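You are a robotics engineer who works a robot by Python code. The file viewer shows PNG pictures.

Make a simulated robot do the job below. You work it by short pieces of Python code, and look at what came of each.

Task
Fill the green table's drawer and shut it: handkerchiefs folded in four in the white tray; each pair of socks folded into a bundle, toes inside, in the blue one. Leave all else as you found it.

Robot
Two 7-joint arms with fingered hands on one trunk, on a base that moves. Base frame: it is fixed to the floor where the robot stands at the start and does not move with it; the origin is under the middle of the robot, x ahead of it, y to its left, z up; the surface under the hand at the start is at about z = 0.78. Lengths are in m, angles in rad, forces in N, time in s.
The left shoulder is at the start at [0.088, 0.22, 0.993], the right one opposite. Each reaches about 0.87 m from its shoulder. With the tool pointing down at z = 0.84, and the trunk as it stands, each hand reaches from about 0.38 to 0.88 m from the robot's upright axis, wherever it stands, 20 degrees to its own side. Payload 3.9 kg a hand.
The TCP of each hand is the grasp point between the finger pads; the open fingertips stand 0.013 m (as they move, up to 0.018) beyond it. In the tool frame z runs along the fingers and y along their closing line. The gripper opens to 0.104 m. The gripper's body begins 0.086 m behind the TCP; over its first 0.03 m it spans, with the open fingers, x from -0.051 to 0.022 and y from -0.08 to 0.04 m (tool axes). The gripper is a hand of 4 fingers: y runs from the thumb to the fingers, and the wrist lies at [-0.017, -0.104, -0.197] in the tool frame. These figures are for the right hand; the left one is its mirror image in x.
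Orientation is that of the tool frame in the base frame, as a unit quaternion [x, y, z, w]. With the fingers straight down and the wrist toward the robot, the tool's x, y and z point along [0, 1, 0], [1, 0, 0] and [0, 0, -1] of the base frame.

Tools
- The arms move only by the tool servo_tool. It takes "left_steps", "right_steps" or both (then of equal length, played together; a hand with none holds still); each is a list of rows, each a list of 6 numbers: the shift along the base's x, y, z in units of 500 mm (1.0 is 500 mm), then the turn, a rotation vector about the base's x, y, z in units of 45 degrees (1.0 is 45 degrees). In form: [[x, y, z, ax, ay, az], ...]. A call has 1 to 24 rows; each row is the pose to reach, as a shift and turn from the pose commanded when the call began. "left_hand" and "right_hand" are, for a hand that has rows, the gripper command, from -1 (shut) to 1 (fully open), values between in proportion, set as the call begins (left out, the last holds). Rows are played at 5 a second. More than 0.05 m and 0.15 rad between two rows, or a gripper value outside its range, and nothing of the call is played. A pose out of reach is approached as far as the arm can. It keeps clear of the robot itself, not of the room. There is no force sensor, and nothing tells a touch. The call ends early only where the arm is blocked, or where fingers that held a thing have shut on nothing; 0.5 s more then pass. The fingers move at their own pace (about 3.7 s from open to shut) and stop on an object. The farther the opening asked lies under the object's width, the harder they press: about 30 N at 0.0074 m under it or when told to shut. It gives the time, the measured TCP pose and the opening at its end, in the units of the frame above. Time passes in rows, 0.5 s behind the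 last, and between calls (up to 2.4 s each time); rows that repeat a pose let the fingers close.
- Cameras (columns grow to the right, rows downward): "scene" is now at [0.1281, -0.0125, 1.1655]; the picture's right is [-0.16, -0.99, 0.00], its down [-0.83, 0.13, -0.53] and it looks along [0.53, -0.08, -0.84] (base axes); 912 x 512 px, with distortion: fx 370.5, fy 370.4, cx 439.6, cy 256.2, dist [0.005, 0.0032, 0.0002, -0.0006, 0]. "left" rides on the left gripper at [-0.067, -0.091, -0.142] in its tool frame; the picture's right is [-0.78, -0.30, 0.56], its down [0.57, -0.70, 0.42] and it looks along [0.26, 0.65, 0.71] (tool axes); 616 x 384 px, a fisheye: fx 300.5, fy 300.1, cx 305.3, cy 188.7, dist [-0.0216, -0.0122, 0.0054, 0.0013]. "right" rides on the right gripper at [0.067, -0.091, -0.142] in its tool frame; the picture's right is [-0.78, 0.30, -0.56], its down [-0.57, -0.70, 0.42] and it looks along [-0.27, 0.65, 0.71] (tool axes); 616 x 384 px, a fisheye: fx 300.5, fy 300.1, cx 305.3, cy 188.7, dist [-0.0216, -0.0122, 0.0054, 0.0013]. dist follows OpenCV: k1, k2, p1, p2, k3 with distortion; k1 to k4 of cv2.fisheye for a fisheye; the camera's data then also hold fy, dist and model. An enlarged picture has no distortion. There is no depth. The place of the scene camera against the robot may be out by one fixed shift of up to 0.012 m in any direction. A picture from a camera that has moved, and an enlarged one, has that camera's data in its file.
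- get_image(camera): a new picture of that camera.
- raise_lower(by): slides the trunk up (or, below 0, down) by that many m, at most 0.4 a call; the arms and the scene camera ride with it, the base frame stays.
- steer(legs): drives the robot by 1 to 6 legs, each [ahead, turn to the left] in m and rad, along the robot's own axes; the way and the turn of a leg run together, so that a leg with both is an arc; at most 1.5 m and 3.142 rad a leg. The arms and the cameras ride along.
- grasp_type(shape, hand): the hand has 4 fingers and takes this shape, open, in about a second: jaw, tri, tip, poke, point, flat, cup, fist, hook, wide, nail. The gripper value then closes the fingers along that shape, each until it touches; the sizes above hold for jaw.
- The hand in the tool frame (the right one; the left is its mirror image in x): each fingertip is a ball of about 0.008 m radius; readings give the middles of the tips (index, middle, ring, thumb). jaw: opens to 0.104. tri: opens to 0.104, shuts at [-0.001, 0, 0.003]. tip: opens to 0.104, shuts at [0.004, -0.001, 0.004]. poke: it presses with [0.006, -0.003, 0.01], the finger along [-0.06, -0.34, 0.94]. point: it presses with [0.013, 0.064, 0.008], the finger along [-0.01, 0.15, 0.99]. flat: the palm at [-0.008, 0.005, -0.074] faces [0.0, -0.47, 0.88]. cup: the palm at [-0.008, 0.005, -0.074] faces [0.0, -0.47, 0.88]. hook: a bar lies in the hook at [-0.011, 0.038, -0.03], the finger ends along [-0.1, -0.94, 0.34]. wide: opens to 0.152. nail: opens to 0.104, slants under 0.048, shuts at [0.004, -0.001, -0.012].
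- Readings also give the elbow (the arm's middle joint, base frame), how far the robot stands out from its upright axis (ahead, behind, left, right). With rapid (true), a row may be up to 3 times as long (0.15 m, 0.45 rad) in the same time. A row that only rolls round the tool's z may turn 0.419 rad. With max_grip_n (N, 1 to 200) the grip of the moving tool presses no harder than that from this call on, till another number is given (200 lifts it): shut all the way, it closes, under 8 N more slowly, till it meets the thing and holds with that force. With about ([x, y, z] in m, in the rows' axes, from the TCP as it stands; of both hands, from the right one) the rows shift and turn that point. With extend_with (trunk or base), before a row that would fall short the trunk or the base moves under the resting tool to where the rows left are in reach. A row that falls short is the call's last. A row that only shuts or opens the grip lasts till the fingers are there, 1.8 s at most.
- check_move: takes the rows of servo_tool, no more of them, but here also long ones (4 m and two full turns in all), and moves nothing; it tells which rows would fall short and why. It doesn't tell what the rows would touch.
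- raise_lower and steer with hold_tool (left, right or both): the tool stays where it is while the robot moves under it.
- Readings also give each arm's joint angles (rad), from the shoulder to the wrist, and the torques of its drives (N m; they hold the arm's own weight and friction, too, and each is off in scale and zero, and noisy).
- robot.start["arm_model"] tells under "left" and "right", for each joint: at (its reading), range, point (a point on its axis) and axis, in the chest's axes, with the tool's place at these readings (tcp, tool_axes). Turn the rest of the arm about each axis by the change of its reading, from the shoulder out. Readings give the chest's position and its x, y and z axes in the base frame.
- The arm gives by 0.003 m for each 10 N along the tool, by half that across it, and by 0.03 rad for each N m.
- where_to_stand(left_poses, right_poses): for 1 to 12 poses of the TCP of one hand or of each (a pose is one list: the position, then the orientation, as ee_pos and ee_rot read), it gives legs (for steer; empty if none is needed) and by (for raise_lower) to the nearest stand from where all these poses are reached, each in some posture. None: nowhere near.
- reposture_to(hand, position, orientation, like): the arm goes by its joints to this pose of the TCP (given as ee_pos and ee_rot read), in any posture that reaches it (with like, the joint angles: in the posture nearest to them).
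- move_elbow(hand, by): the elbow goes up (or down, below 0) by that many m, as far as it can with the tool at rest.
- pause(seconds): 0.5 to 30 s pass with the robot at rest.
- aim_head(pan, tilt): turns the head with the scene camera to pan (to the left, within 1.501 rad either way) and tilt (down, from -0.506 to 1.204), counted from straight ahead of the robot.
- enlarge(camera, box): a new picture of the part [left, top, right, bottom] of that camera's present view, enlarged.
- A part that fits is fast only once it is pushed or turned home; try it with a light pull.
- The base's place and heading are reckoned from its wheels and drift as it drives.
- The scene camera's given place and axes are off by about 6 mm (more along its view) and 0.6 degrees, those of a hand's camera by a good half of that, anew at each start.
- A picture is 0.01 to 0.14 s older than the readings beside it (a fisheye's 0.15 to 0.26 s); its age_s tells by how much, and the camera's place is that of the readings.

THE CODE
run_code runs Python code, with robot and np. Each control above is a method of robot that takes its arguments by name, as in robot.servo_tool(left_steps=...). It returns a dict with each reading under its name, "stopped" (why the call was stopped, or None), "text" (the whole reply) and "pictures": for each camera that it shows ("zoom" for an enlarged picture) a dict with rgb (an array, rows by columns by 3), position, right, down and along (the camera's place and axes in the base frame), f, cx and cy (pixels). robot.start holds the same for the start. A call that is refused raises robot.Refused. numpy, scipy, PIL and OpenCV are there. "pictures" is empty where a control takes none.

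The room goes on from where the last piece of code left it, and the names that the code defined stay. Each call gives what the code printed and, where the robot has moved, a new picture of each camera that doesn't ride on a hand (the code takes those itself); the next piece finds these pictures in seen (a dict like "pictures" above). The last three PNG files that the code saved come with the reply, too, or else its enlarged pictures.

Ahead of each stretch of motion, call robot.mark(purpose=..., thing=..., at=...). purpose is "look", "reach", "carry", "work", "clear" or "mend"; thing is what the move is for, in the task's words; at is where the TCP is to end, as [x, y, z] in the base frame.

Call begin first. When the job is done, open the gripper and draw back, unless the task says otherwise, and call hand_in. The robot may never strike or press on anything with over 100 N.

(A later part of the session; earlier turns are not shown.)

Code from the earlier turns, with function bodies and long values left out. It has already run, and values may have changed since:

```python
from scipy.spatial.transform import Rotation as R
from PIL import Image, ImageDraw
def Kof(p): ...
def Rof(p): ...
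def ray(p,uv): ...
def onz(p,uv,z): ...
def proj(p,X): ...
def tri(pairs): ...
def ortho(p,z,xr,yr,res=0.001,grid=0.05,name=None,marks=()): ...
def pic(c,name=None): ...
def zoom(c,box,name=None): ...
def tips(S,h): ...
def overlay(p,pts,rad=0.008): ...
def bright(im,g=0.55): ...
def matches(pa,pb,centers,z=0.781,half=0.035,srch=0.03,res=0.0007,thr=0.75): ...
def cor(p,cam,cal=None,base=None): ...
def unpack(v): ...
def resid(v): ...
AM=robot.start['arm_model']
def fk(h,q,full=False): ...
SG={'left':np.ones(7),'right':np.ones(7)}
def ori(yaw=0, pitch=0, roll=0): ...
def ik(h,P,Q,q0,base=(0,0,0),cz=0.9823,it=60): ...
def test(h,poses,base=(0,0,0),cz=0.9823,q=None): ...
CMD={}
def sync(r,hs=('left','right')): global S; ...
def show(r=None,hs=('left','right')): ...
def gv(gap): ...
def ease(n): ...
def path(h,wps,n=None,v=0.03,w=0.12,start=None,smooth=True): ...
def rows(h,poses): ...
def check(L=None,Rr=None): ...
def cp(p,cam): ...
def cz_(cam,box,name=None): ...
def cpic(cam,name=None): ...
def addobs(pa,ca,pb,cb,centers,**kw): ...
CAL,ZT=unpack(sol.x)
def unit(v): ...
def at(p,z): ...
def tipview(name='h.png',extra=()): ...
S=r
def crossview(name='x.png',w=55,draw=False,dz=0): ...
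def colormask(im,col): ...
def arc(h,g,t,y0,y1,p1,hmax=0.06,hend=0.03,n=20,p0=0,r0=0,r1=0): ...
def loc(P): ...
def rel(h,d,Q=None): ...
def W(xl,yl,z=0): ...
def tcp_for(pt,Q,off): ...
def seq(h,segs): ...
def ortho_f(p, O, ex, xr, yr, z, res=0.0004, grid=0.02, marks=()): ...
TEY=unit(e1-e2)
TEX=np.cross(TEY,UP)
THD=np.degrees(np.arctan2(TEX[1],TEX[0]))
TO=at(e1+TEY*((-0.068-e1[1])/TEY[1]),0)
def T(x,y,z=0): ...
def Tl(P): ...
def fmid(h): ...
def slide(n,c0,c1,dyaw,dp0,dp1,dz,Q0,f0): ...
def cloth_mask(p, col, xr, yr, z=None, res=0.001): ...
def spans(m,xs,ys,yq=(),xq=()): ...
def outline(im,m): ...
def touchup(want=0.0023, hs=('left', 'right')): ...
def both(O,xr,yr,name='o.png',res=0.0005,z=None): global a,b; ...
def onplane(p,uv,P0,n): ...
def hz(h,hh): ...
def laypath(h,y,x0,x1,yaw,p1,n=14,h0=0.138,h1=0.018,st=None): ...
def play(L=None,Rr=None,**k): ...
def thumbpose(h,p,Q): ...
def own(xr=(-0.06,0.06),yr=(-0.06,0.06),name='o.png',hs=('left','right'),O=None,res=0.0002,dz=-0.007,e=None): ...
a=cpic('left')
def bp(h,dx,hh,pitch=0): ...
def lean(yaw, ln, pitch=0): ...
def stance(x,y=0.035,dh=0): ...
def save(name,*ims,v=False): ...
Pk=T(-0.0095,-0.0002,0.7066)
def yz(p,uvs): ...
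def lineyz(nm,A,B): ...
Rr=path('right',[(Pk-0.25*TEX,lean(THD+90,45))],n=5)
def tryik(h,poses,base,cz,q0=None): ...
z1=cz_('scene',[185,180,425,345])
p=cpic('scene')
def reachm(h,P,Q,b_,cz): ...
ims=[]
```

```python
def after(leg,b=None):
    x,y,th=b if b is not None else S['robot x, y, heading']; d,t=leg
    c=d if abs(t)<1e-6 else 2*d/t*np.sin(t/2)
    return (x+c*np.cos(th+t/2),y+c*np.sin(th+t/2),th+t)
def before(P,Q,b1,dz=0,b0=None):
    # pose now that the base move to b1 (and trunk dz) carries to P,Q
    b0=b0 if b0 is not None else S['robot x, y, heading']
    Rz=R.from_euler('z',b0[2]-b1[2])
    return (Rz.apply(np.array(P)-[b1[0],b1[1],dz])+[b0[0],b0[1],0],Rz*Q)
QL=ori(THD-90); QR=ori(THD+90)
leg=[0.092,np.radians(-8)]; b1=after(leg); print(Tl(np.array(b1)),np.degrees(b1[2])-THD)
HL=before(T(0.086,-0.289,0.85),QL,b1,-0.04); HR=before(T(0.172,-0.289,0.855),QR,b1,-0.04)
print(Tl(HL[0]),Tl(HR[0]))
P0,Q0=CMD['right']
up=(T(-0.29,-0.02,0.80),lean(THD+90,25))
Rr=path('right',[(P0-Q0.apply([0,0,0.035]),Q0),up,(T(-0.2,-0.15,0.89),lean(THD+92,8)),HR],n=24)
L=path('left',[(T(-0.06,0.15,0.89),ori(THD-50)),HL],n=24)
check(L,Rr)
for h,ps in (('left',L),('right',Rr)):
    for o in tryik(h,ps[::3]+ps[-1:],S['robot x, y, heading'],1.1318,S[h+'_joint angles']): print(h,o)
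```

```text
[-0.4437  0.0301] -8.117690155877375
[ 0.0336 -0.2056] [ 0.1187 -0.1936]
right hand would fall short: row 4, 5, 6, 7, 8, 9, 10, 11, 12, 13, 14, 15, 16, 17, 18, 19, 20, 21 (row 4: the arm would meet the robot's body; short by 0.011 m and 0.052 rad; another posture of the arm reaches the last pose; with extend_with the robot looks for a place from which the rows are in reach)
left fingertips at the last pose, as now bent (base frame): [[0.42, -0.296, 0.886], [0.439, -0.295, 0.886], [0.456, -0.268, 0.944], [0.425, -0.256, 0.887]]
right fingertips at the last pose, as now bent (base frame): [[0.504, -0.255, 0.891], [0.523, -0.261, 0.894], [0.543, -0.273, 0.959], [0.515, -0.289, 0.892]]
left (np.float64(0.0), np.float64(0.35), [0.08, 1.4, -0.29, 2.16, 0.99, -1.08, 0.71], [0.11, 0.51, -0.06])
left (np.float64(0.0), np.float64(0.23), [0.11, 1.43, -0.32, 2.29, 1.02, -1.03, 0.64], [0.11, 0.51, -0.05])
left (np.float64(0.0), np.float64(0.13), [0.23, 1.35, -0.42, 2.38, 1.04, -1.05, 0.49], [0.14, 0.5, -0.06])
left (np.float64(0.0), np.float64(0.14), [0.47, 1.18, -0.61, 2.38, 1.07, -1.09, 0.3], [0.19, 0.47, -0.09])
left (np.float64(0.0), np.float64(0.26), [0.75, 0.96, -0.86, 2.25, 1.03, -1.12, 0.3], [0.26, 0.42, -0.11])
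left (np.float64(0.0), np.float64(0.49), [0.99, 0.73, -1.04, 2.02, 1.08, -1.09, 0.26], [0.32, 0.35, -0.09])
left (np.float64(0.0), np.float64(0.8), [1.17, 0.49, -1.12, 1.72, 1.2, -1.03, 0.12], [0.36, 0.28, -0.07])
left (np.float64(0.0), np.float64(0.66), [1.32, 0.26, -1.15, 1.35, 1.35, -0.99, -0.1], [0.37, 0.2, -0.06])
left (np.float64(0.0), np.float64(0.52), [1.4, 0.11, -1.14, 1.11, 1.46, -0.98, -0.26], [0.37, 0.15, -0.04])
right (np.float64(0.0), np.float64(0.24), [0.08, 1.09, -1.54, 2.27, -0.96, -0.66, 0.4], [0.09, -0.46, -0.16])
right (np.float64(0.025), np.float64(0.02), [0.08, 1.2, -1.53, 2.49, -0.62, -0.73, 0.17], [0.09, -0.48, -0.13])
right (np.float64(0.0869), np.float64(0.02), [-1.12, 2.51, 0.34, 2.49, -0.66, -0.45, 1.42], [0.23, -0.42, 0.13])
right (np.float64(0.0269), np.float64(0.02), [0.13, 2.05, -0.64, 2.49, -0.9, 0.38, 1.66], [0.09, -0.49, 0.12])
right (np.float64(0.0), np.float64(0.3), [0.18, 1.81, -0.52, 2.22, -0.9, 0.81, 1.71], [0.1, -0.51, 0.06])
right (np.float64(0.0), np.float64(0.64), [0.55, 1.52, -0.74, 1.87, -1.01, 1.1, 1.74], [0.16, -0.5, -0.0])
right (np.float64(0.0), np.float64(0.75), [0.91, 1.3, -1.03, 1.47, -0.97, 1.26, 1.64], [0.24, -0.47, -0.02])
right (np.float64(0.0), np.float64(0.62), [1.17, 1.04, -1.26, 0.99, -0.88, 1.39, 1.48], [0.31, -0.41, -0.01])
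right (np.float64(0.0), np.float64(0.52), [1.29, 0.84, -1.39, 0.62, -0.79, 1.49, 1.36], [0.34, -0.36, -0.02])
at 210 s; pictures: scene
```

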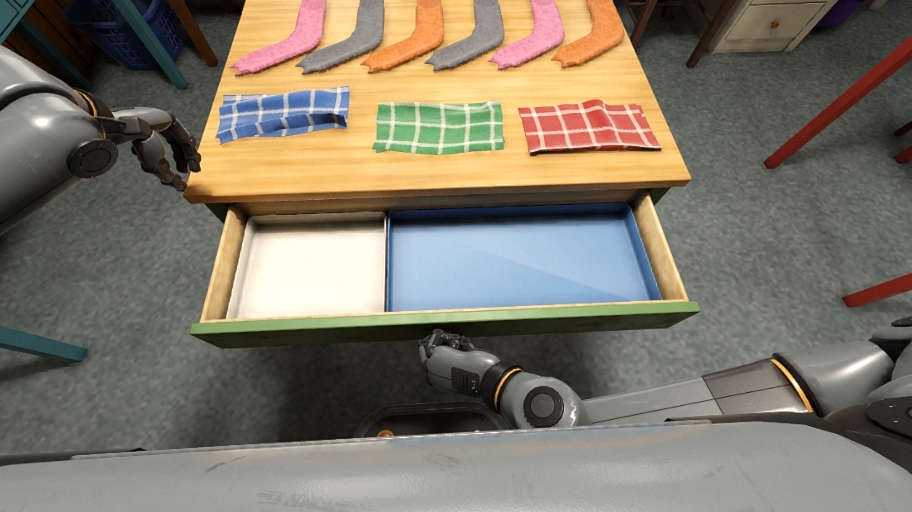

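```python
Rr=path('right',[(T(-0.264,0,0.745),lean(THD+90,40)),(T(-0.255,-0.005,0.785),lean(THD+90,27)),(T(-0.16,-0.08,0.865),lean(THD+92,10)),HR],n=24)
check(L,Rr)
for o in tryik('right',Rr[::2]+Rr[-1:],S['robot x, y, heading'],1.1318,S['right_joint angles']): print(o)
for P,Q in Rr[:10]:
    print(Tl(P).round(3),round(P[2],3),[ (Tl(P+Q.apply(o))[0].round(3),round((P+Q.apply(o))[2],3)) for o in ([-0.011,0.033,0.004],[-0.042,0.03,-0.03])])
```

```text
right hand would fall short: row 6, 7, 8, 9, 10, 11, 12, 13, 14, 15, 16 (row 6: joint 3, 4 at its end (1 is at the shoulder); short by 0.018 m and 0.07 rad; another posture of the arm reaches the last pose; with extend_with the robot looks for a place from which the rows are in reach)
left fingertips at the last pose, as now bent (base frame): [[0.42, -0.296, 0.886], [0.439, -0.295, 0.886], [0.456, -0.268, 0.944], [0.425, -0.256, 0.887]]
right fingertips at the last pose, as now bent (base frame): [[0.504, -0.255, 0.891], [0.523, -0.261, 0.894], [0.543, -0.273, 0.959], [0.515, -0.289, 0.892]]
(np.float64(0.0), np.float64(0.22), [0.14, 1.1, -1.54, 2.3, -0.86, -0.66, 0.37], [0.1, -0.47, -0.16])
(np.float64(0.0), np.float64(0.06), [0.12, 1.14, -1.49, 2.45, -0.62, -0.71, 0.18], [0.1, -0.47, -0.15])
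(np.float64(0.0711), np.float64(0.02), [0.35, 1.25, -1.55, 2.49, -0.25, -0.76, 0.17], [0.14, -0.48, -0.11])
(np.float64(0.1563), np.float64(0.02), [0.73, 1.49, -1.67, 2.49, 0.08, -0.64, 0.23], [0.17, -0.5, -0.02])
(np.float64(0.2021), np.float64(0.02), [0.93, 1.74, -1.51, 2.49, 0.85, -0.5, -0.15], [0.14, -0.5, 0.05])
(np.float64(0.0633), np.float64(0.02), [0.91, 1.63, -1.17, 2.49, 1.54, -0.64, -0.53], [0.17, -0.5, 0.04])
(np.float64(0.0), np.float64(0.11), [0.82, 1.54, -0.95, 2.41, 1.79, -0.8, -0.75], [0.18, -0.5, 0.02])
(np.float64(0.0), np.float64(0.33), [0.73, 1.4, -0.77, 2.19, 1.88, -1.01, -0.88], [0.2, -0.49, -0.01])
(np.float64(0.0), np.float64(0.56), [0.73, 1.23, -0.67, 1.95, 1.88, -1.22, -0.97], [0.23, -0.47, -0.05])
(np.float64(0.0), np.float64(0.65), [0.83, 1.11, -0.69, 1.7, 1.88, -1.35, -1.07], [0.26, -0.45, -0.06])
(np.float64(0.0), np.float64(0.56), [0.97, 1.0, -0.75, 1.43, 1.9, -1.45, -1.18], [0.29, -0.42, -0.05])
(np.float64(0.0), np.float64(0.48), [1.09, 0.88, -0.8, 1.15, 1.9, -1.52, -1.29], [0.32, -0.38, -0.04])
(np.float64(0.0), np.float64(0.45), [1.15, 0.82, -0.82, 1.01, 1.89, -1.56, -1.35], [0.34, -0.37, -0.04])
[-0.262 -0.   ] 0.72 [(np.float64(-0.251), np.float64(0.725)), (np.float64(-0.252), np.float64(0.771))]
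[-0.264  0.   ] 0.736 [(np.float64(-0.253), np.float64(0.74)), (np.float64(-0.252), np.float64(0.786))]
[-0.264 -0.   ] 0.751 [(np.float64(-0.253), np.float64(0.754)), (np.float64(-0.25), np.float64(0.8))]
[-0.261 -0.001] 0.765 [(np.float64(-0.25), np.float64(0.768)), (np.float64(-0.243), np.float64(0.814))]
[-0.257 -0.004] 0.78 [(np.float64(-0.245), np.float64(0.781)), (np.float64(-0.235), np.float64(0.826))]
[-0.25  -0.008] 0.795 [(np.float64(-0.239), np.float64(0.796)), (np.float64(-0.225), np.float64(0.84))]
[-0.239 -0.018] 0.811 [(np.float64(-0.227), np.float64(0.812)), (np.float64(-0.211), np.float64(0.855))]
[-0.222 -0.032] 0.829 [(np.float64(-0.211), np.float64(0.828)), (np.float64(-0.193), np.float64(0.871))]
[-0.202 -0.05 ] 0.845 [(np.float64(-0.191), np.float64(0.844)), (np.float64(-0.17), np.float64(0.885))]
[-0.18  -0.067] 0.858 [(np.float64(-0.169), np.float64(0.856)), (np.float64(-0.146), np.float64(0.896))]
at 210 s; pictures: scene
```

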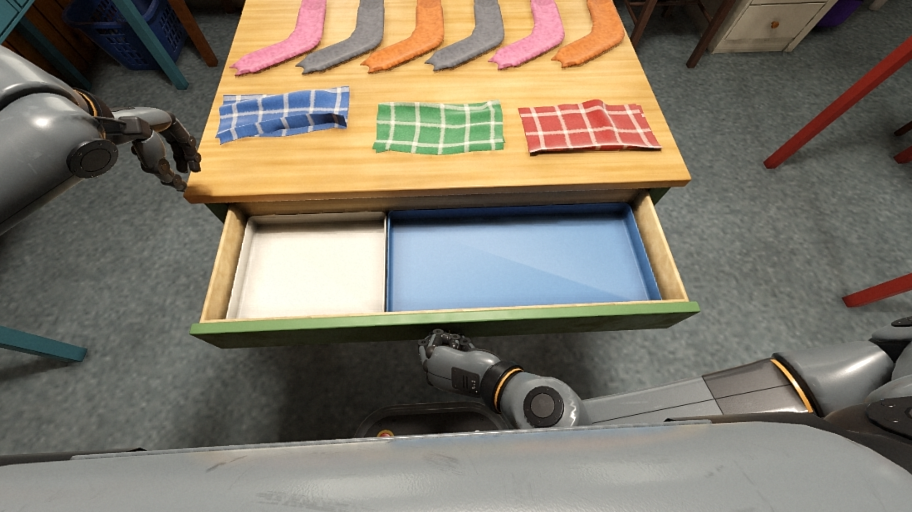

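```python
Rr=path('right',[(T(-0.263,0.002,0.738),lean(THD+90,33,-5)),(T(-0.255,0.035,0.778),lean(THD+90,18,-12)),(T(-0.19,0.03,0.80),lean(THD+90,8,-10)),(T(-0.06,-0.07,0.865),lean(THD+93,3,-3)),HR],n=24)
check(L,Rr)
for o in tryik('right',Rr[::2]+Rr[-1:],S['robot x, y, heading'],1.1318,S['right_joint angles']): print(o)
for (P,Q),(PL,QL_) in zip(Rr,L):
    print(Tl(P).round(3),round(P[2],3),[ (float(Tl(P+Q.apply(o))[0].round(3)),round(float((P+Q.apply(o))[2]),3)) for o in ([-0.011,0.033,0.004],[0,-0.033,0.004],[-0.042,0.03,-0.03])],Tl(PL).round(3),round(PL[2],3))
```

```text
every row is in reach
left fingertips at the last pose, as now bent (base frame): [[0.42, -0.296, 0.886], [0.439, -0.295, 0.886], [0.456, -0.268, 0.944], [0.425, -0.256, 0.887]]
right fingertips at the last pose, as now bent (base frame): [[0.504, -0.255, 0.891], [0.523, -0.261, 0.894], [0.543, -0.273, 0.959], [0.515, -0.289, 0.892]]
(np.float64(0.0), np.float64(0.22), [0.14, 1.08, -1.55, 2.29, -0.81, -0.69, 0.34], [0.11, -0.46, -0.16])
(np.float64(0.0), np.float64(0.08), [0.12, 1.05, -1.48, 2.43, -0.46, -0.83, 0.08], [0.1, -0.46, -0.17])
(np.float64(0.0197), np.float64(0.02), [0.1, 0.85, -1.34, 2.49, -0.09, -1.16, -0.15], [0.11, -0.42, -0.21])
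(np.float64(0.0119), np.float64(0.02), [0.15, 0.64, -1.15, 2.49, 0.25, -1.45, -0.24], [0.13, -0.37, -0.24])
(np.float64(0.0), np.float64(0.09), [0.43, 0.75, -0.98, 2.42, 0.75, -1.37, -0.2], [0.21, -0.39, -0.2])
(np.float64(0.0), np.float64(0.15), [0.58, 0.91, -0.9, 2.37, 1.07, -1.24, -0.28], [0.23, -0.42, -0.14])
(np.float64(0.0), np.float64(0.25), [0.67, 1.06, -0.81, 2.27, 1.4, -1.16, -0.47], [0.24, -0.45, -0.1])
(np.float64(0.0), np.float64(0.42), [0.75, 1.12, -0.76, 2.09, 1.64, -1.17, -0.68], [0.24, -0.45, -0.07])
(np.float64(0.0), np.float64(0.64), [0.83, 1.09, -0.75, 1.88, 1.77, -1.26, -0.86], [0.26, -0.44, -0.06])
(np.float64(0.0), np.float64(0.65), [0.91, 1.03, -0.76, 1.64, 1.85, -1.35, -1.01], [0.28, -0.43, -0.06])
(np.float64(0.0), np.float64(0.56), [1.01, 0.96, -0.78, 1.39, 1.89, -1.44, -1.16], [0.3, -0.41, -0.05])
(np.float64(0.0), np.float64(0.48), [1.1, 0.87, -0.81, 1.13, 1.9, -1.52, -1.29], [0.32, -0.38, -0.04])
(np.float64(0.0), np.float64(0.45), [1.15, 0.82, -0.82, 1.01, 1.89, -1.56, -1.35], [0.34, -0.37, -0.04])
[-0.261 -0.   ] 0.714 [(-0.25, 0.718), (-0.259, 0.712), (-0.25, 0.764)] [-0.023  0.382] 0.853
[-0.262  0.   ] 0.724 [(-0.25, 0.726), (-0.261, 0.722), (-0.247, 0.772)] [-0.029  0.365] 0.857
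[-0.263  0.001] 0.734 [(-0.25, 0.735), (-0.262, 0.733), (-0.244, 0.781)] [-0.035  0.346] 0.861
[-0.263  0.006] 0.747 [(-0.25, 0.745), (-0.263, 0.746), (-0.24, 0.79)] [-0.041  0.324] 0.866
[-0.261  0.021] 0.761 [(-0.247, 0.757), (-0.261, 0.762), (-0.234, 0.801)] [-0.047  0.299] 0.872
[-0.257  0.034] 0.774 [(-0.243, 0.768), (-0.258, 0.777), (-0.225, 0.811)] [-0.052  0.274] 0.877
[-0.244  0.035] 0.785 [(-0.23, 0.778), (-0.244, 0.787), (-0.209, 0.818)] [-0.057  0.246] 0.882
[-0.213  0.033] 0.793 [(-0.2, 0.786), (-0.213, 0.795), (-0.176, 0.825)] [-0.06   0.217] 0.886
[-0.184  0.029] 0.803 [(-0.172, 0.795), (-0.184, 0.804), (-0.146, 0.833)] [-0.061  0.187] 0.889
[-0.16   0.018] 0.814 [(-0.149, 0.807), (-0.16, 0.815), (-0.122, 0.844)] [-0.06   0.157] 0.89
[-0.138  0.002] 0.827 [(-0.127, 0.82), (-0.137, 0.827), (-0.1, 0.857)] [-0.058  0.126] 0.89
[-0.116 -0.018] 0.84 [(-0.105, 0.833), (-0.115, 0.84), (-0.078, 0.87)] [-0.055  0.095] 0.89
[-0.094 -0.04 ] 0.852 [(-0.084, 0.846), (-0.093, 0.851), (-0.056, 0.882)] [-0.05   0.063] 0.89
[-0.072 -0.06 ] 0.861 [(-0.062, 0.856), (-0.07, 0.859), (-0.033, 0.892)] [-0.045  0.032] 0.89
[-0.049 -0.078] 0.868 [(-0.04, 0.863), (-0.047, 0.866), (-0.01, 0.898)] [-0.04   0.002] 0.89
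[-0.026 -0.095] 0.874 [(-0.017, 0.869), (-0.024, 0.871), (0.012, 0.904)] [-0.033 -0.028] 0.89
[-0.004 -0.111] 0.879 [(0.005, 0.874), (-0.001, 0.876), (0.035, 0.909)] [-0.025 -0.056] 0.89
[ 0.018 -0.126] 0.884 [(0.026, 0.879), (0.021, 0.881), (0.056, 0.914)] [-0.017 -0.084] 0.89
[ 0.039 -0.14 ] 0.887 [(0.047, 0.883), (0.042, 0.884), (0.077, 0.918)] [-0.008 -0.11 ] 0.89
[ 0.058 -0.153] 0.89 [(0.066, 0.886), (0.062, 0.887), (0.096, 0.921)] [ 0.001 -0.133] 0.89
[ 0.076 -0.166] 0.893 [(0.084, 0.888), (0.08, 0.889), (0.114, 0.923)] [ 0.01  -0.155] 0.89
[ 0.093 -0.176] 0.894 [(0.099, 0.89), (0.097, 0.89), (0.13, 0.924)] [ 0.018 -0.175] 0.89
[ 0.107 -0.186] 0.895 [(0.113, 0.891), (0.111, 0.891), (0.144, 0.925)] [ 0.026 -0.192] 0.89
[ 0.119 -0.194] 0.895 [(0.125, 0.891), (0.123, 0.891), (0.156, 0.925)] [ 0.034 -0.206] 0.89
at 210 s; pictures: scene
```

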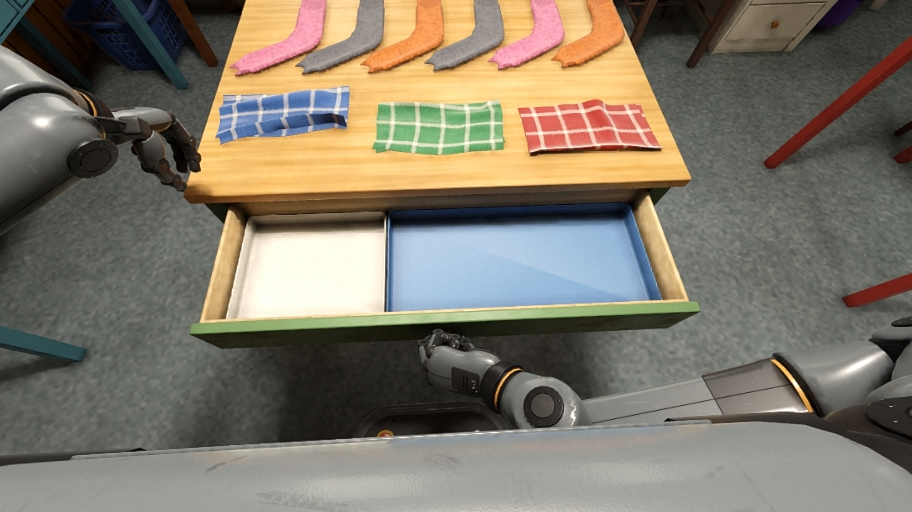

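```python
Rr=path('right',[(T(-0.266,0.002,0.738),lean(THD+90,33,-5)),(T(-0.257,0.035,0.778),lean(THD+90,18,-12)),(T(-0.19,0.03,0.80),lean(THD+90,8,-10)),(T(-0.06,-0.07,0.865),lean(THD+93,3,-3)),HR],n=24)
robot.mark(purpose='clear',thing="the drawer's knob",at=list(Rr[7][0]))
play(None,[CMD['right']]+Rr[:8],gr=0.048)
pr=cpic('right'); save('r.png',bright(pr['rgb'],0.7)); print(Tl(pr['position']),pr['position'][2])
```

```text
t 214.2 stopped: None base [-0.1212, 0.0108, -0.081] cz 1.1315
right [0.1984, -0.0182, 0.7935] err [-0.3  0.1  0.5] ang 0.006 gap 0.0482 q [ 1.97  0.74 -2.44  2.42  0.09 -0.44  1.35] 
   tips [[0.0093, 0.0321, 0.0034], [-0.0103, 0.0323, 0.0032], [-0.0297, -0.0073, -0.0532], [-0.0001, -0.0323, 0.0037]] tipz [0.7824 0.7864 0.8518 0.796 ]
[-0.3087 -0.0331] 0.934693730993303
at 214 s; pictures: scene, r.png
```

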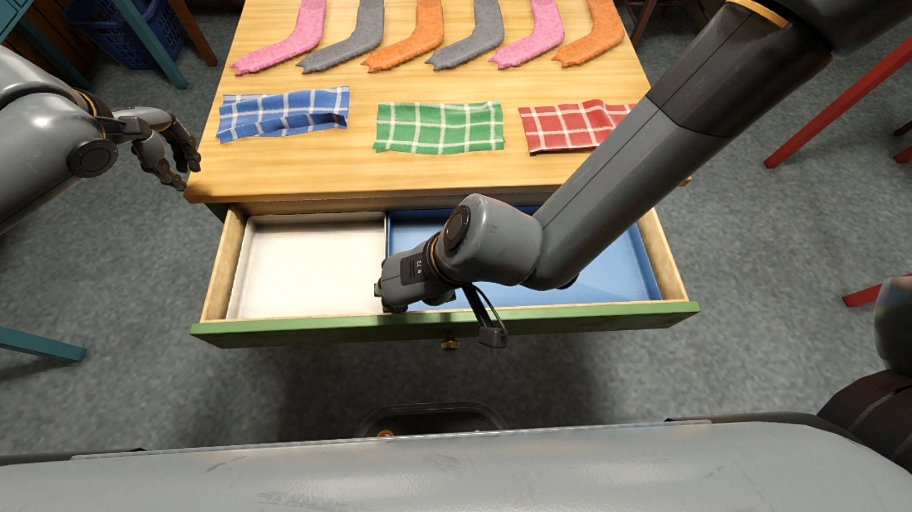

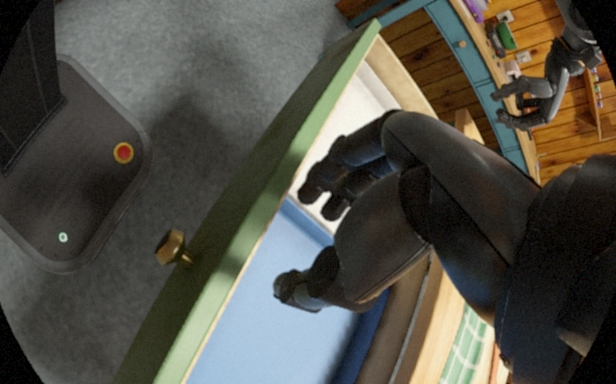

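```python
b=S['robot x, y, heading']; Rb=R.from_euler('z',-b[2])
for zz in (0.2,0.3,0.4):
    print(zz,[Rb.apply(onz(pr,uv,zz)-[b[0],b[1],0])[:2].round(3) for uv in ((63,100),(2,172),(123,153),(63,238))])
Rr=path('right',[(T(-0.16,0.018,0.815),lean(THD+90,7,-9)),(T(-0.05,-0.08,0.868),lean(THD+93,3,-3)),HR],n=18)
L=path('left',[(T(-0.06,0.15,0.89),ori(THD-50)),HL],n=24)
check(L,Rr)
```

```text
0.2 [array([-0.083,  0.116]), array([-0.09 , -0.121]), array([0.14 , 0.123]), array([ 0.139, -0.131])]
0.3 [array([-0.041,  0.09 ]), array([-0.047, -0.114]), array([0.151, 0.097]), array([ 0.151, -0.122])]
0.4 [array([0.001, 0.065]), array([-0.004, -0.107]), array([0.163, 0.071]), array([ 0.163, -0.114])]
every row is in reach
left fingertips at the last pose, as now bent (base frame): [[0.42, -0.296, 0.886], [0.439, -0.295, 0.886], [0.456, -0.268, 0.944], [0.425, -0.256, 0.887]]
right fingertips at the last pose, as now bent (base frame): [[0.501, -0.239, 0.891], [0.522, -0.238, 0.891], [0.543, -0.276, 0.949], [0.515, -0.303, 0.892]]
at 214 s; pictures: scene
```

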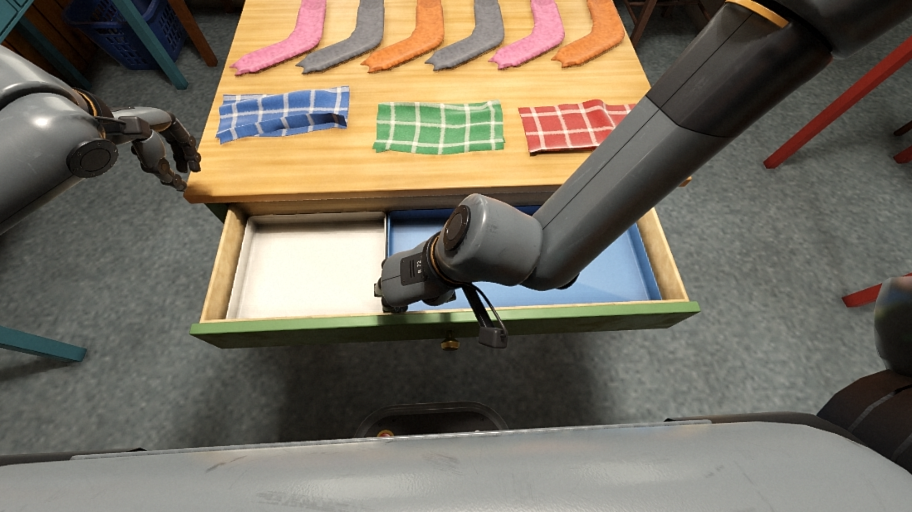

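```python
robot.mark(purpose='reach',thing='green handkerchief',at=list(T(0.10,0,0.80)))
r=robot.steer(legs=[[0.092,0.0]]); sync(r); show()
print(Tl(np.array(S['robot x, y, heading'])),np.degrees(S['robot x, y, heading'][2])-THD)
z=cz_('scene',[345,110,535,215])
save('o.png',ortho_f(z,TO,TEX,(0.03,0.25),(-0.155,0.155),ZT+0.002,res=0.0004,grid=0.02))
m,xs,ys,_=cloth_mask(z,'green',(0.03,0.25),(-0.155,0.155)); print(spans(m,xs,ys,yq=(-0.1,0,0.1),xq=(0.1,0.14,0.18)))
```

```text
t 215.9 stopped: None base [-0.0321, 0.0081, -0.074] cz 1.1316
left [0.5098, 0.3221, 0.8496] err [0. 0. 0.] ang 0.000 gap 0.0227 q [ 0.05  1.3  -0.23  2.13  0.94 -1.16  0.68] 
   tips [[-0.0081, 0.0194, 0.004], [0.0117, 0.0194, 0.0044], [0.0292, -0.007, -0.0539], [0.0, -0.0198, 0.0032]] tipz [0.843  0.8425 0.9039 0.8492]
right [0.2869, -0.0254, 0.7932] err [0. 0. 0.] ang 0.000 gap 0.0482 q [ 1.96  0.74 -2.44  2.42  0.09 -0.45  1.35] 
   tips [[0.0093, 0.0321, 0.0034], [-0.0103, 0.0323, 0.0032], [-0.0297, -0.0073, -0.0532], [-0.0001, -0.0323, 0.0037]] tipz [0.7821 0.7861 0.8515 0.7957]
[-0.4463  0.041 ] 0.28338030071420217
{'y-0.100': (0.078, 0.205, 0.1415), 'y0.000': (0.072, 0.204, 0.138), 'y0.100': (0.084, 0.204, 0.144), 'x0.100': (-0.126, 0.122, -0.002), 'x0.140': (-0.127, 0.117, -0.005), 'x0.180': (-0.13, 0.117, -0.0065)}
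at 216 s; pictures: scene, o.png
```

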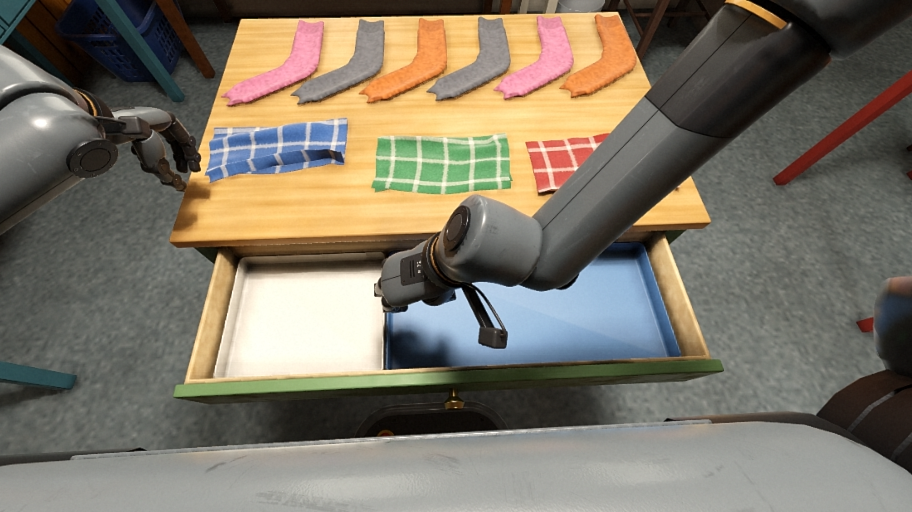

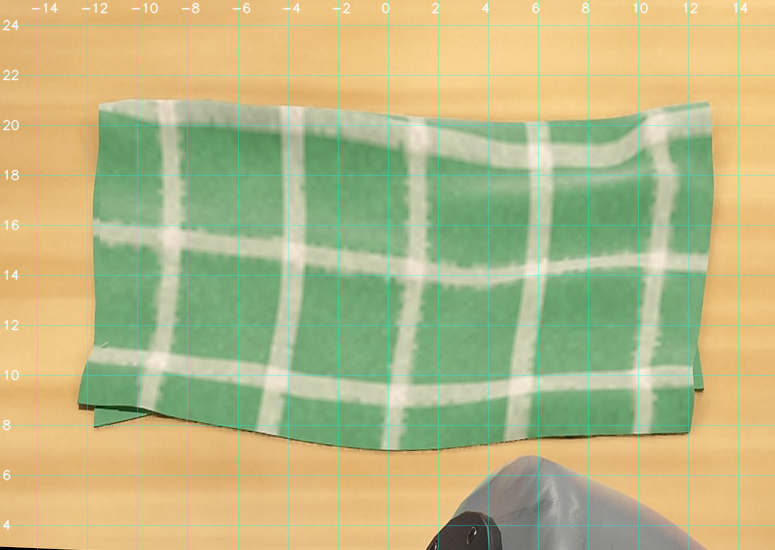

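```python
QL=ori(THD-90); QR=ori(THD+90)
PL=T(0.186,-0.007,0)-at(CAL['left'][6:9],0); PR=T(0.101,-0.002,0)-at(CAL['right'][6:9],0)
L=path('left',[(T(0.15,0.18,0.86),ori(THD-50)),(at(PL,0.815),QL)],n=17)
Rr=path('right',[(T(-0.05,0.01,0.835),lean(THD+90,4,-6)),(T(0.04,-0.03,0.835),QR),(at(PR,0.82),QR)],n=17)
check(L,Rr)
# also check the way on to the tray
YL=lambda P: P
L2=[(T(0.186,0,0.92),QL),(T(0.05,0.1,0.92),QL),(T(-0.07,0.25,0.90),QL),(T(-0.07,0.31,0.81),QL),(T(-0.07,0.24,0.75),QL),(T(-0.07,0.17,0.69),QL)]
R2=[(P-0.085*TEX,QR) for P,Q in L2]
check(L[3::4]+L[-1:]+L2,Rr[3::4]+Rr[-1:]+R2)
```

```text
every row is in reach
left fingertips at the last pose, as now bent (base frame): [[0.586, -0.112, 0.811], [0.604, -0.113, 0.811], [0.625, -0.089, 0.869], [0.597, -0.074, 0.812]]
right fingertips at the last pose, as now bent (base frame): [[0.504, -0.044, 0.816], [0.525, -0.046, 0.816], [0.541, -0.086, 0.874], [0.509, -0.109, 0.817]]
every row is in reach
left fingertips at the last pose, as now bent (base frame): [[0.344, 0.088, 0.686], [0.363, 0.087, 0.686], [0.384, 0.111, 0.744], [0.355, 0.126, 0.687]]
right fingertips at the last pose, as now bent (base frame): [[0.262, 0.146, 0.686], [0.283, 0.145, 0.686], [0.298, 0.104, 0.744], [0.267, 0.081, 0.687]]
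at 216 s; pictures: scene
```

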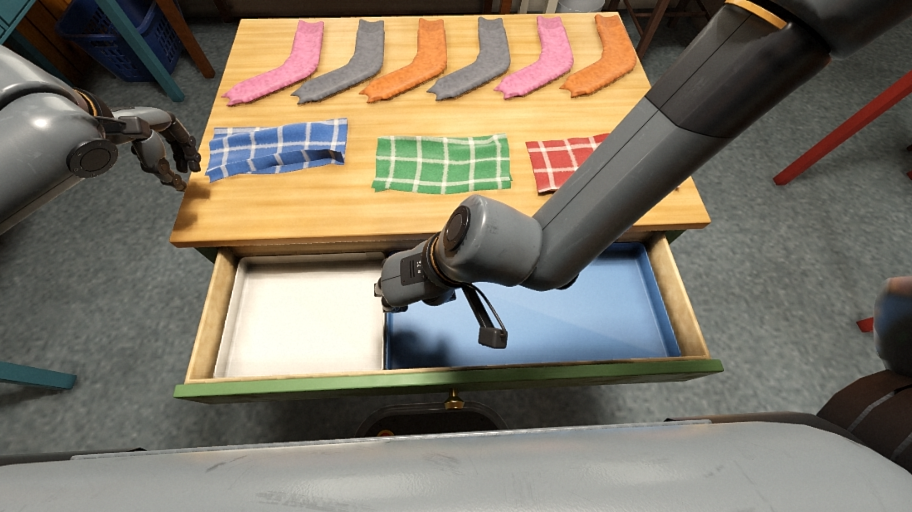

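```python
robot.mark(purpose='reach',thing='green handkerchief',at=list(at(PR,0.795)))
play(L,Rr,gl=0.026,gr=0.026)
both(TO,(0.04,0.24),(-0.15,0.15),res=0.0004)
save('h.png',bright(a['rgb'],0.7),bright(b['rgb'],0.7))
```

```text
t 219.8 stopped: None base [-0.0321, 0.0081, -0.074] cz 1.1318
left [0.5946, -0.0936, 0.8148] err [ 0.2 -0.8 -0.2] ang 0.006 gap 0.0263 q [ 1.06  0.34 -0.83  1.13  1.45 -1.22 -0.83] 
   tips [[-0.009, 0.0207, 0.0041], [0.0111, 0.0216, 0.0037], [0.0292, -0.007, -0.0539], [-0.0004, -0.0224, 0.0027]] tipz [0.8108 0.811  0.8685 0.8121]
right [0.5115, -0.0765, 0.8201] err [ 0.8 -0.1  0.1] ang 0.005 gap 0.0257 q [ 1.8   0.81 -2.35  1.57  0.09  0.54  1.33] 
   tips [[0.0087, 0.0213, 0.0044], [-0.011, 0.0214, 0.0051], [-0.0297, -0.0073, -0.0532], [0.0005, -0.0219, 0.0028]] tipz [0.8157 0.815  0.8734 0.8173]
at 220 s; pictures: scene, o.png, h.png
```

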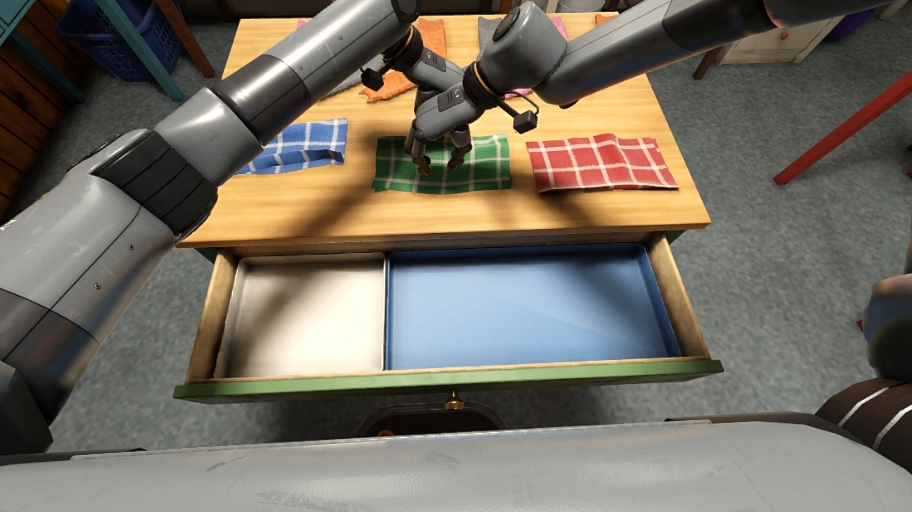

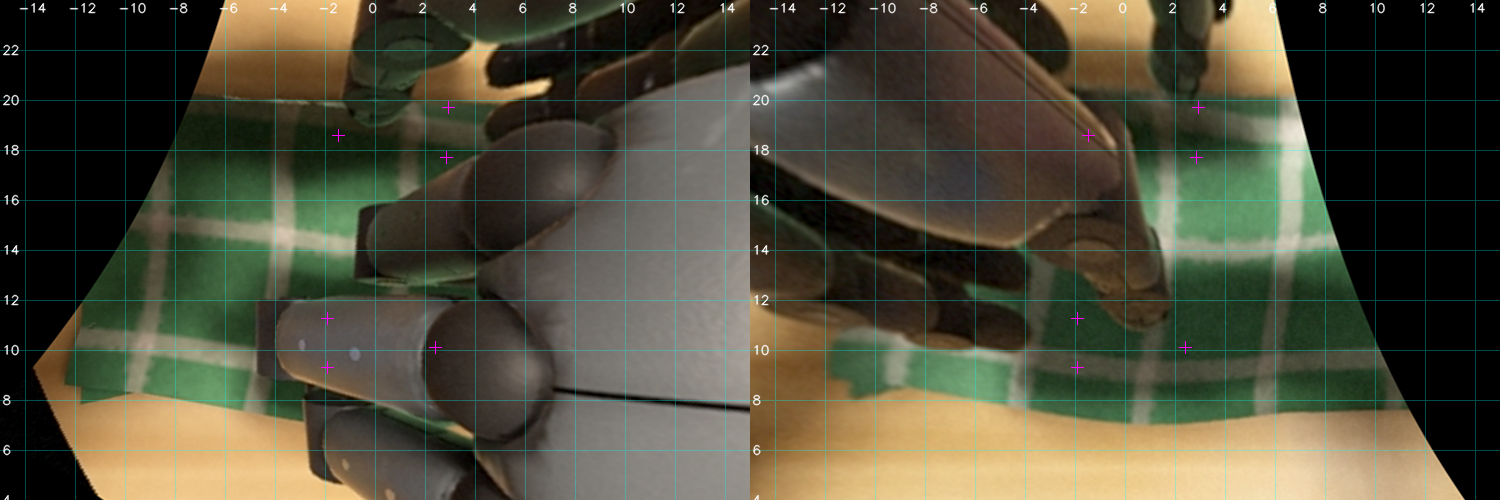

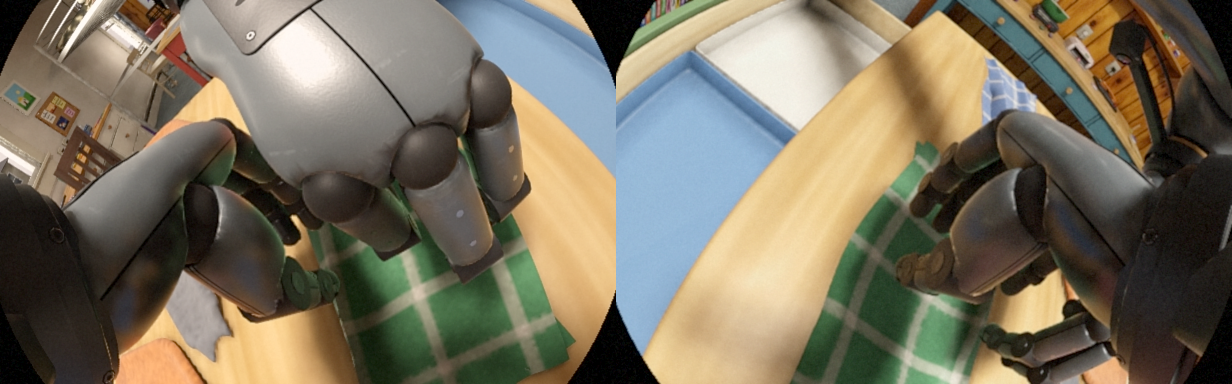

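```python
PL=PL-0.003*TEX; PR=PR-0.001*TEX-0.0022*TEY
play(path('left',[(at(PL,0.7865),QL)],n=4),path('right',[(at(PR,0.791),QR)],n=4))
print(S['left_joint torques'],S['right_joint torques'])
```

```text
t 221.1 stopped: None base [-0.0321, 0.0081, -0.074] cz 1.1318
left [0.5915, -0.0935, 0.7876] err [ 0.  -0.9  1.1] ang 0.004 gap 0.0265 q [ 1.03  0.31 -0.85  1.09  1.44 -1.18 -0.87] 
   tips [[-0.009, 0.0207, 0.0041], [0.0111, 0.0216, 0.0037], [0.0292, -0.007, -0.0539], [-0.0004, -0.0224, 0.0027]] tipz [0.7835 0.7839 0.8414 0.7849]
right [0.5101, -0.0787, 0.7927] err [ 0.6 -0.2  1.7] ang 0.007 gap 0.0257 q [ 1.73  0.78 -2.33  1.53  0.09  0.51  1.29] 
   tips [[0.0087, 0.0213, 0.0044], [-0.011, 0.0214, 0.0051], [-0.0297, -0.0073, -0.0532], [0.0005, -0.0219, 0.0028]] tipz [0.7882 0.7876 0.8461 0.7899]
[18.55, 2.75, 8.83, 6.39, -0.23, 0.11, 0.25] [15.31, 3.95, 5.06, -2.03, 0.33, 0.19, 0.02]
at 221 s; pictures: scene
```

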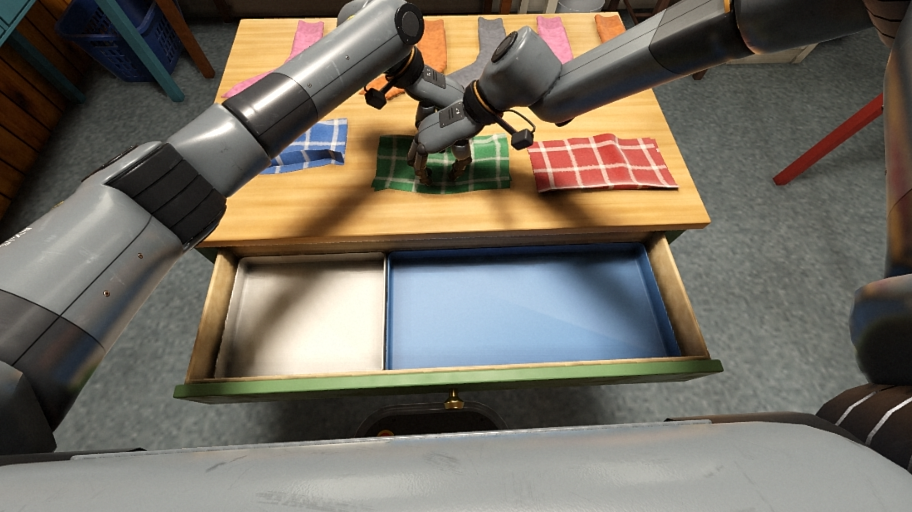

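```python
robot.mark(purpose='work',thing='green handkerchief',at=list(at(PR,0.789)))
QL2=ori(THD-90,1.5); QR2=ori(THD+90,2.5)
play([(at(PL,0.784),QL2)],[(at(PR,0.7892),QR2)],quiet=False)
play([CMD['left']]*2,[CMD['right']]*2,gl=0,gr=0,max_grip_n=15)
def look3(name='h.png',w=60):
    ims=[]
    for h in ('left','right'):
        p0=cpic(h); u,v=proj(p0,np.array(S[h+'_ee_pos']))[0]; u=np.clip(u,w,616-w); v=np.clip(v,w,384-w)
        ims.append(bright(cz_(h,[u-w,v-w,u+w,v+w])['rgb'],0.6))
    p0=cpic('scene'); u,v=proj(p0,(np.array(S['left_ee_pos'])+S['right_ee_pos'])/2)[0]
    ims.append(bright(cz_('scene',[u-90,max(0,v-50),u+90,max(0,v-50)+102])['rgb'],0.7))
    save(name,*ims)
look3()
```

```text
t 221.8 stopped: None base [-0.0321, 0.0081, -0.074] cz 1.1319
left [0.5911, -0.0932, 0.7878] err [-0.4 -0.6  3.8] ang 0.009 gap 0.0266 q [ 1.02  0.32 -0.84  1.1   1.44 -1.17 -0.88] 
   tips [[-0.009, 0.0207, 0.0041], [0.0111, 0.0216, 0.0037], [0.0292, -0.007, -0.0539], [0.0009, -0.0217, 0.0031]] tipz [0.7841 0.7847 0.8418 0.7842]
right [0.5096, -0.0785, 0.7933] err [ 0.1 -0.   4.1] ang 0.006 gap 0.0266 q [ 1.69  0.81 -2.3   1.53  0.1   0.53  1.25] 
   tips [[0.0087, 0.0213, 0.0044], [-0.011, 0.0214, 0.0051], [-0.0297, -0.0073, -0.0532], [0.0005, -0.0219, 0.0028]] tipz [0.7897 0.789  0.8463 0.7897]
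t 224.3 stopped: None base [-0.0321, 0.0081, -0.074] cz 1.1318
left [0.5911, -0.0937, 0.7883] err [-0.4 -1.1  4.3] ang 0.007 gap 0.0 q [ 1.02  0.32 -0.83  1.1   1.44 -1.17 -0.88] 
   tips [[-0.0074, -0.0005, 0.0029], [0.0115, 0.0021, 0.0028], [0.0297, -0.0072, -0.0606], [0.001, -0.0111, 0.0039]] tipz [0.7853 0.7856 0.8489 0.7841]
right [0.5094, -0.0788, 0.7928] err [-0.1 -0.3  3.6] ang 0.003 gap 0.0 q [ 1.69  0.81 -2.29  1.53  0.1   0.53  1.25] 
   tips [[0.0072, 0.003, 0.0038], [-0.011, 0.0009, 0.0048], [-0.0303, -0.0075, -0.0601], [-0.0017, -0.0048, 0.0035]] tipz [0.7891 0.7881 0.8526 0.7891]
at 224 s; pictures: scene
```

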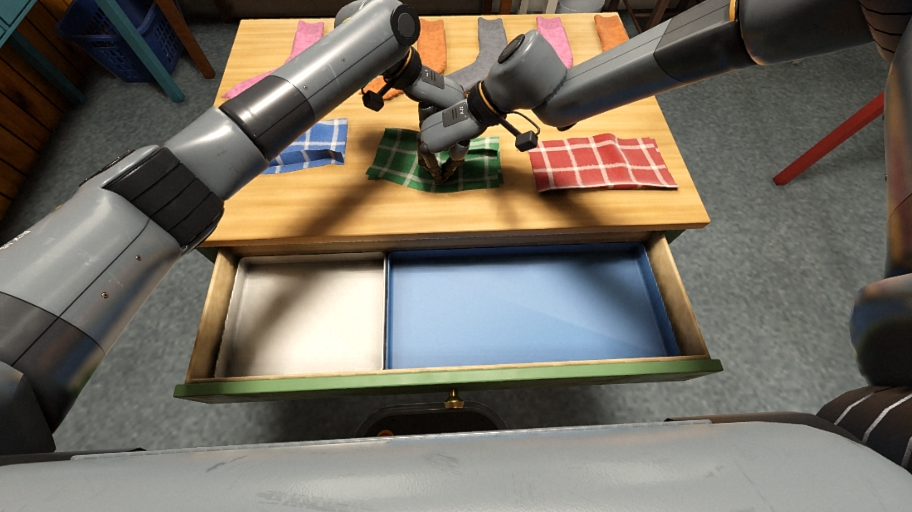

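```python
look3('h2.png')
```

```text
at 224 s; pictures: none, as the robot has not moved
```

```python
import os,glob
print(os.getcwd(),[ (f,os.path.getsize(f)) for f in glob.glob('h*.png')])
print(Image.open('h2.png').size)
im=Image.open('h2.png'); im.resize((im.width*3//4,im.height*3//4)).save('h3.png')
```

```text
/workdir/runs/start0 [('h.png', 1651242), ('h2.png', 1656994)]
(2144, 616)
at 224 s; pictures: h3.png
```

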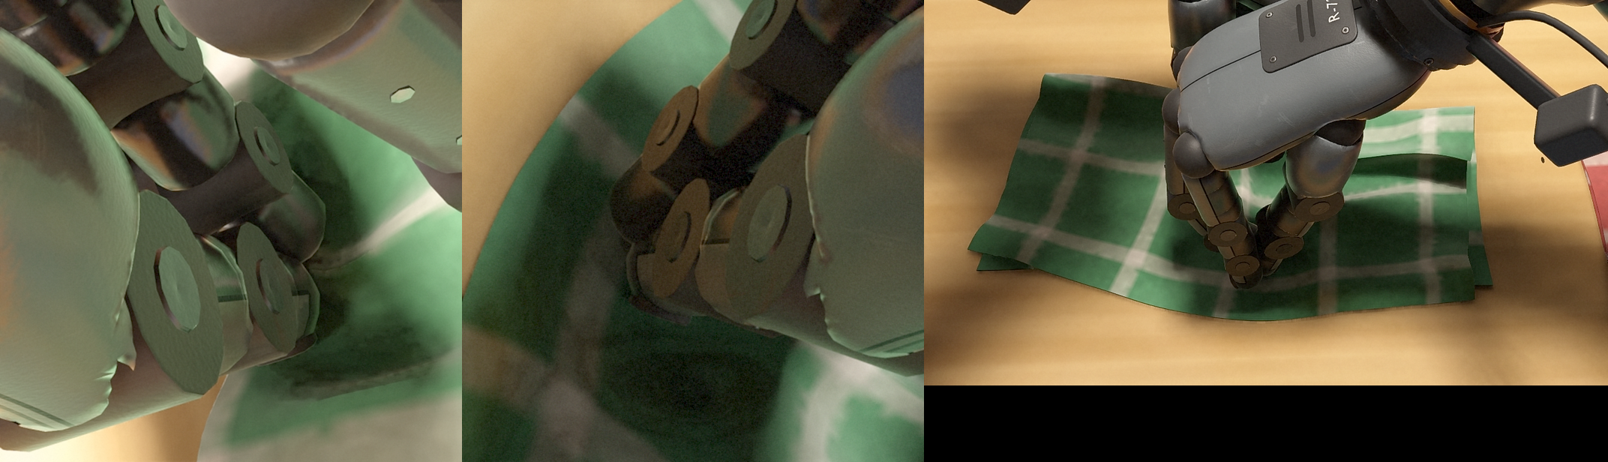

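```python
_save=save
def save(name,*ims,v=False):
    _save(name,*ims,v=v); im=Image.open(name)
    if max(im.size)>1800:
        s=1800/max(im.size); im.resize((int(im.width*s),int(im.height*s)),Image.LANCZOS).save(name)
play(path('left',[(at(PL,0.815),QL)],n=4),path('right',[(at(PR,0.815),QR)],n=4))
look3()
```

```text
t 225.6 stopped: None base [-0.0321, 0.0081, -0.074] cz 1.1317
left [0.5923, -0.0926, 0.8148] err [ 0.8  0.  -0.2] ang 0.004 gap 0.0 q [ 1.05  0.35 -0.83  1.15  1.44 -1.22 -0.82] 
   tips [[-0.0078, -0.0021, 0.0019], [0.0115, 0.0021, 0.0028], [0.0304, -0.0048, -0.0646], [0.001, -0.0111, 0.0039]] tipz [0.8129 0.812  0.8795 0.8109]
right [0.5099, -0.0787, 0.8151] err [ 0.4 -0.2  0.1] ang 0.002 gap 0.0 q [ 1.79  0.81 -2.34  1.56  0.08  0.54  1.33] 
   tips [[0.0066, 0.0057, 0.0051], [-0.0111, 0.0037, 0.0046], [-0.0295, -0.0069, -0.0581], [-0.0012, -0.0063, 0.004]] tipz [0.81   0.8105 0.8732 0.8111]
at 227 s; pictures: scene, h.png
```

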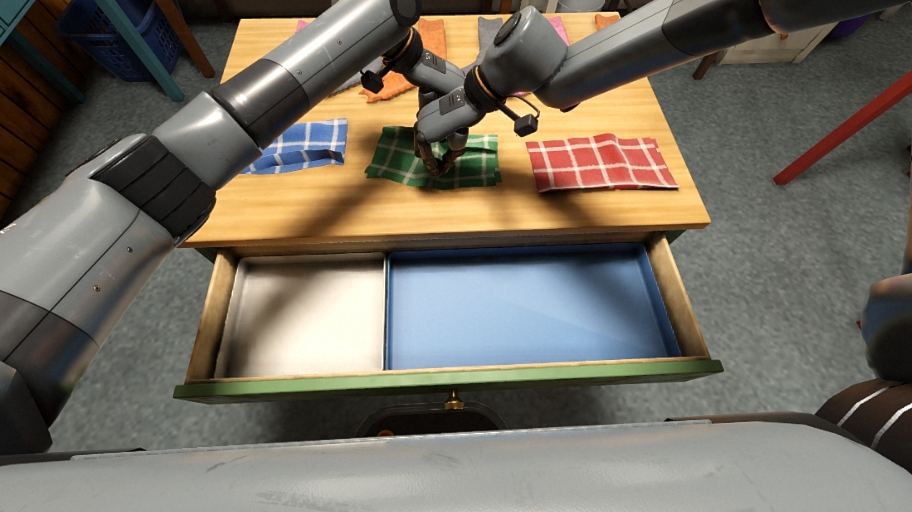

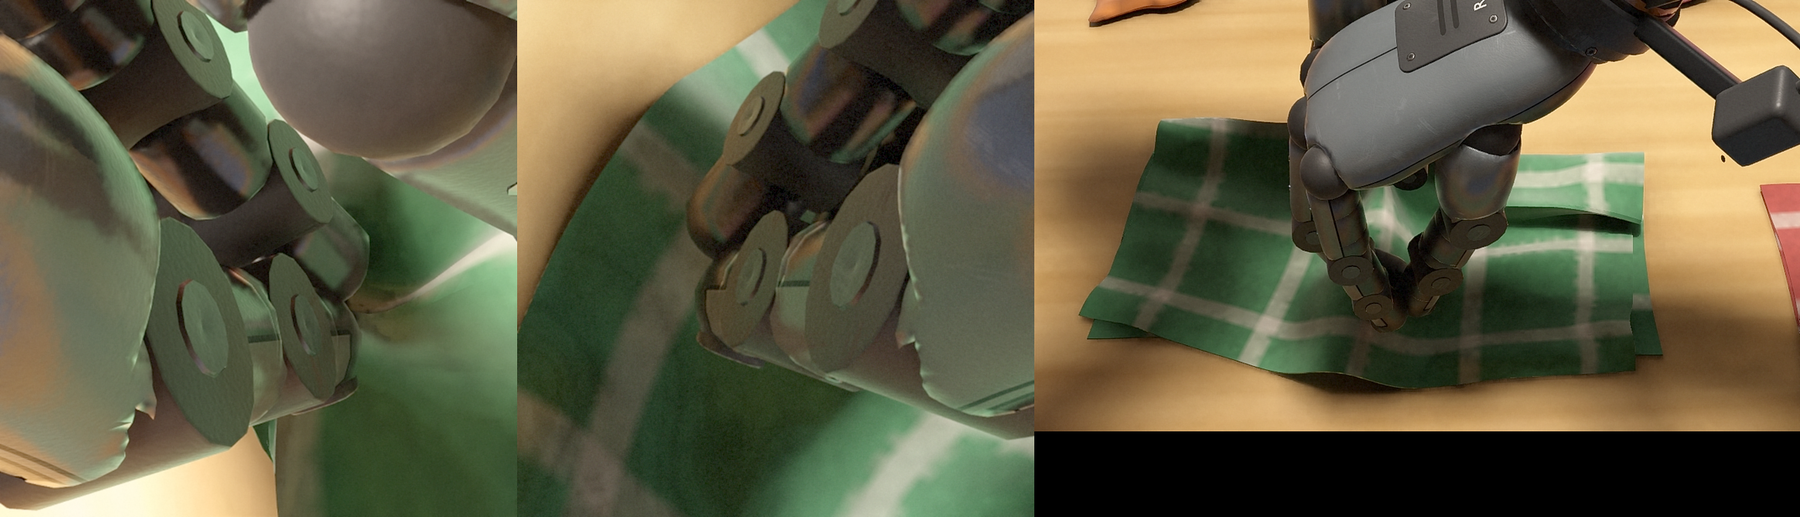

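```python
robot.mark(purpose='mend',thing='green handkerchief',at=list(at(PR,0.795)))
play(path('left',[(at(PL,0.84),QL)],n=6),path('right',[(at(PR,0.825),QR)],n=6),gr=0.036)
look3(w=90)
z=cz_('scene',[345,110,535,215]); tp=tips(S,'right')[[0,1,3]]+CAL['right'][6:9]
pr=cpic('right')
save('o.png',*[ortho_f(q,TO,TEX,(0.04,0.22),(-0.15,0.15),ZT+0.002,res=0.0004,grid=0.02,marks=tp) for q in (z,pr)])
```

```text
t 228.3 stopped: None base [-0.0321, 0.0081, -0.074] cz 1.1317
left [0.5918, -0.0928, 0.84] err [ 0.3 -0.2  0. ] ang 0.004 gap 0.0 q [ 1.06  0.37 -0.81  1.2   1.44 -1.26 -0.78] 
   tips [[-0.0078, -0.0021, 0.0019], [0.0115, 0.0021, 0.0028], [0.0304, -0.0048, -0.0646], [0.001, -0.0111, 0.0039]] tipz [0.8381 0.8372 0.9047 0.8361]
right [0.5105, -0.0788, 0.8248] err [ 1.  -0.3 -0.2] ang 0.004 gap 0.0367 q [ 1.81  0.82 -2.35  1.57  0.07  0.55  1.34] 
   tips [[0.0089, 0.0255, 0.0035], [-0.0111, 0.0253, 0.0036], [-0.0303, -0.0071, -0.0536], [0.0007, -0.027, 0.0033]] tipz [0.8212 0.8212 0.8784 0.8216]
at 231 s; pictures: scene, h.png, o.png
```

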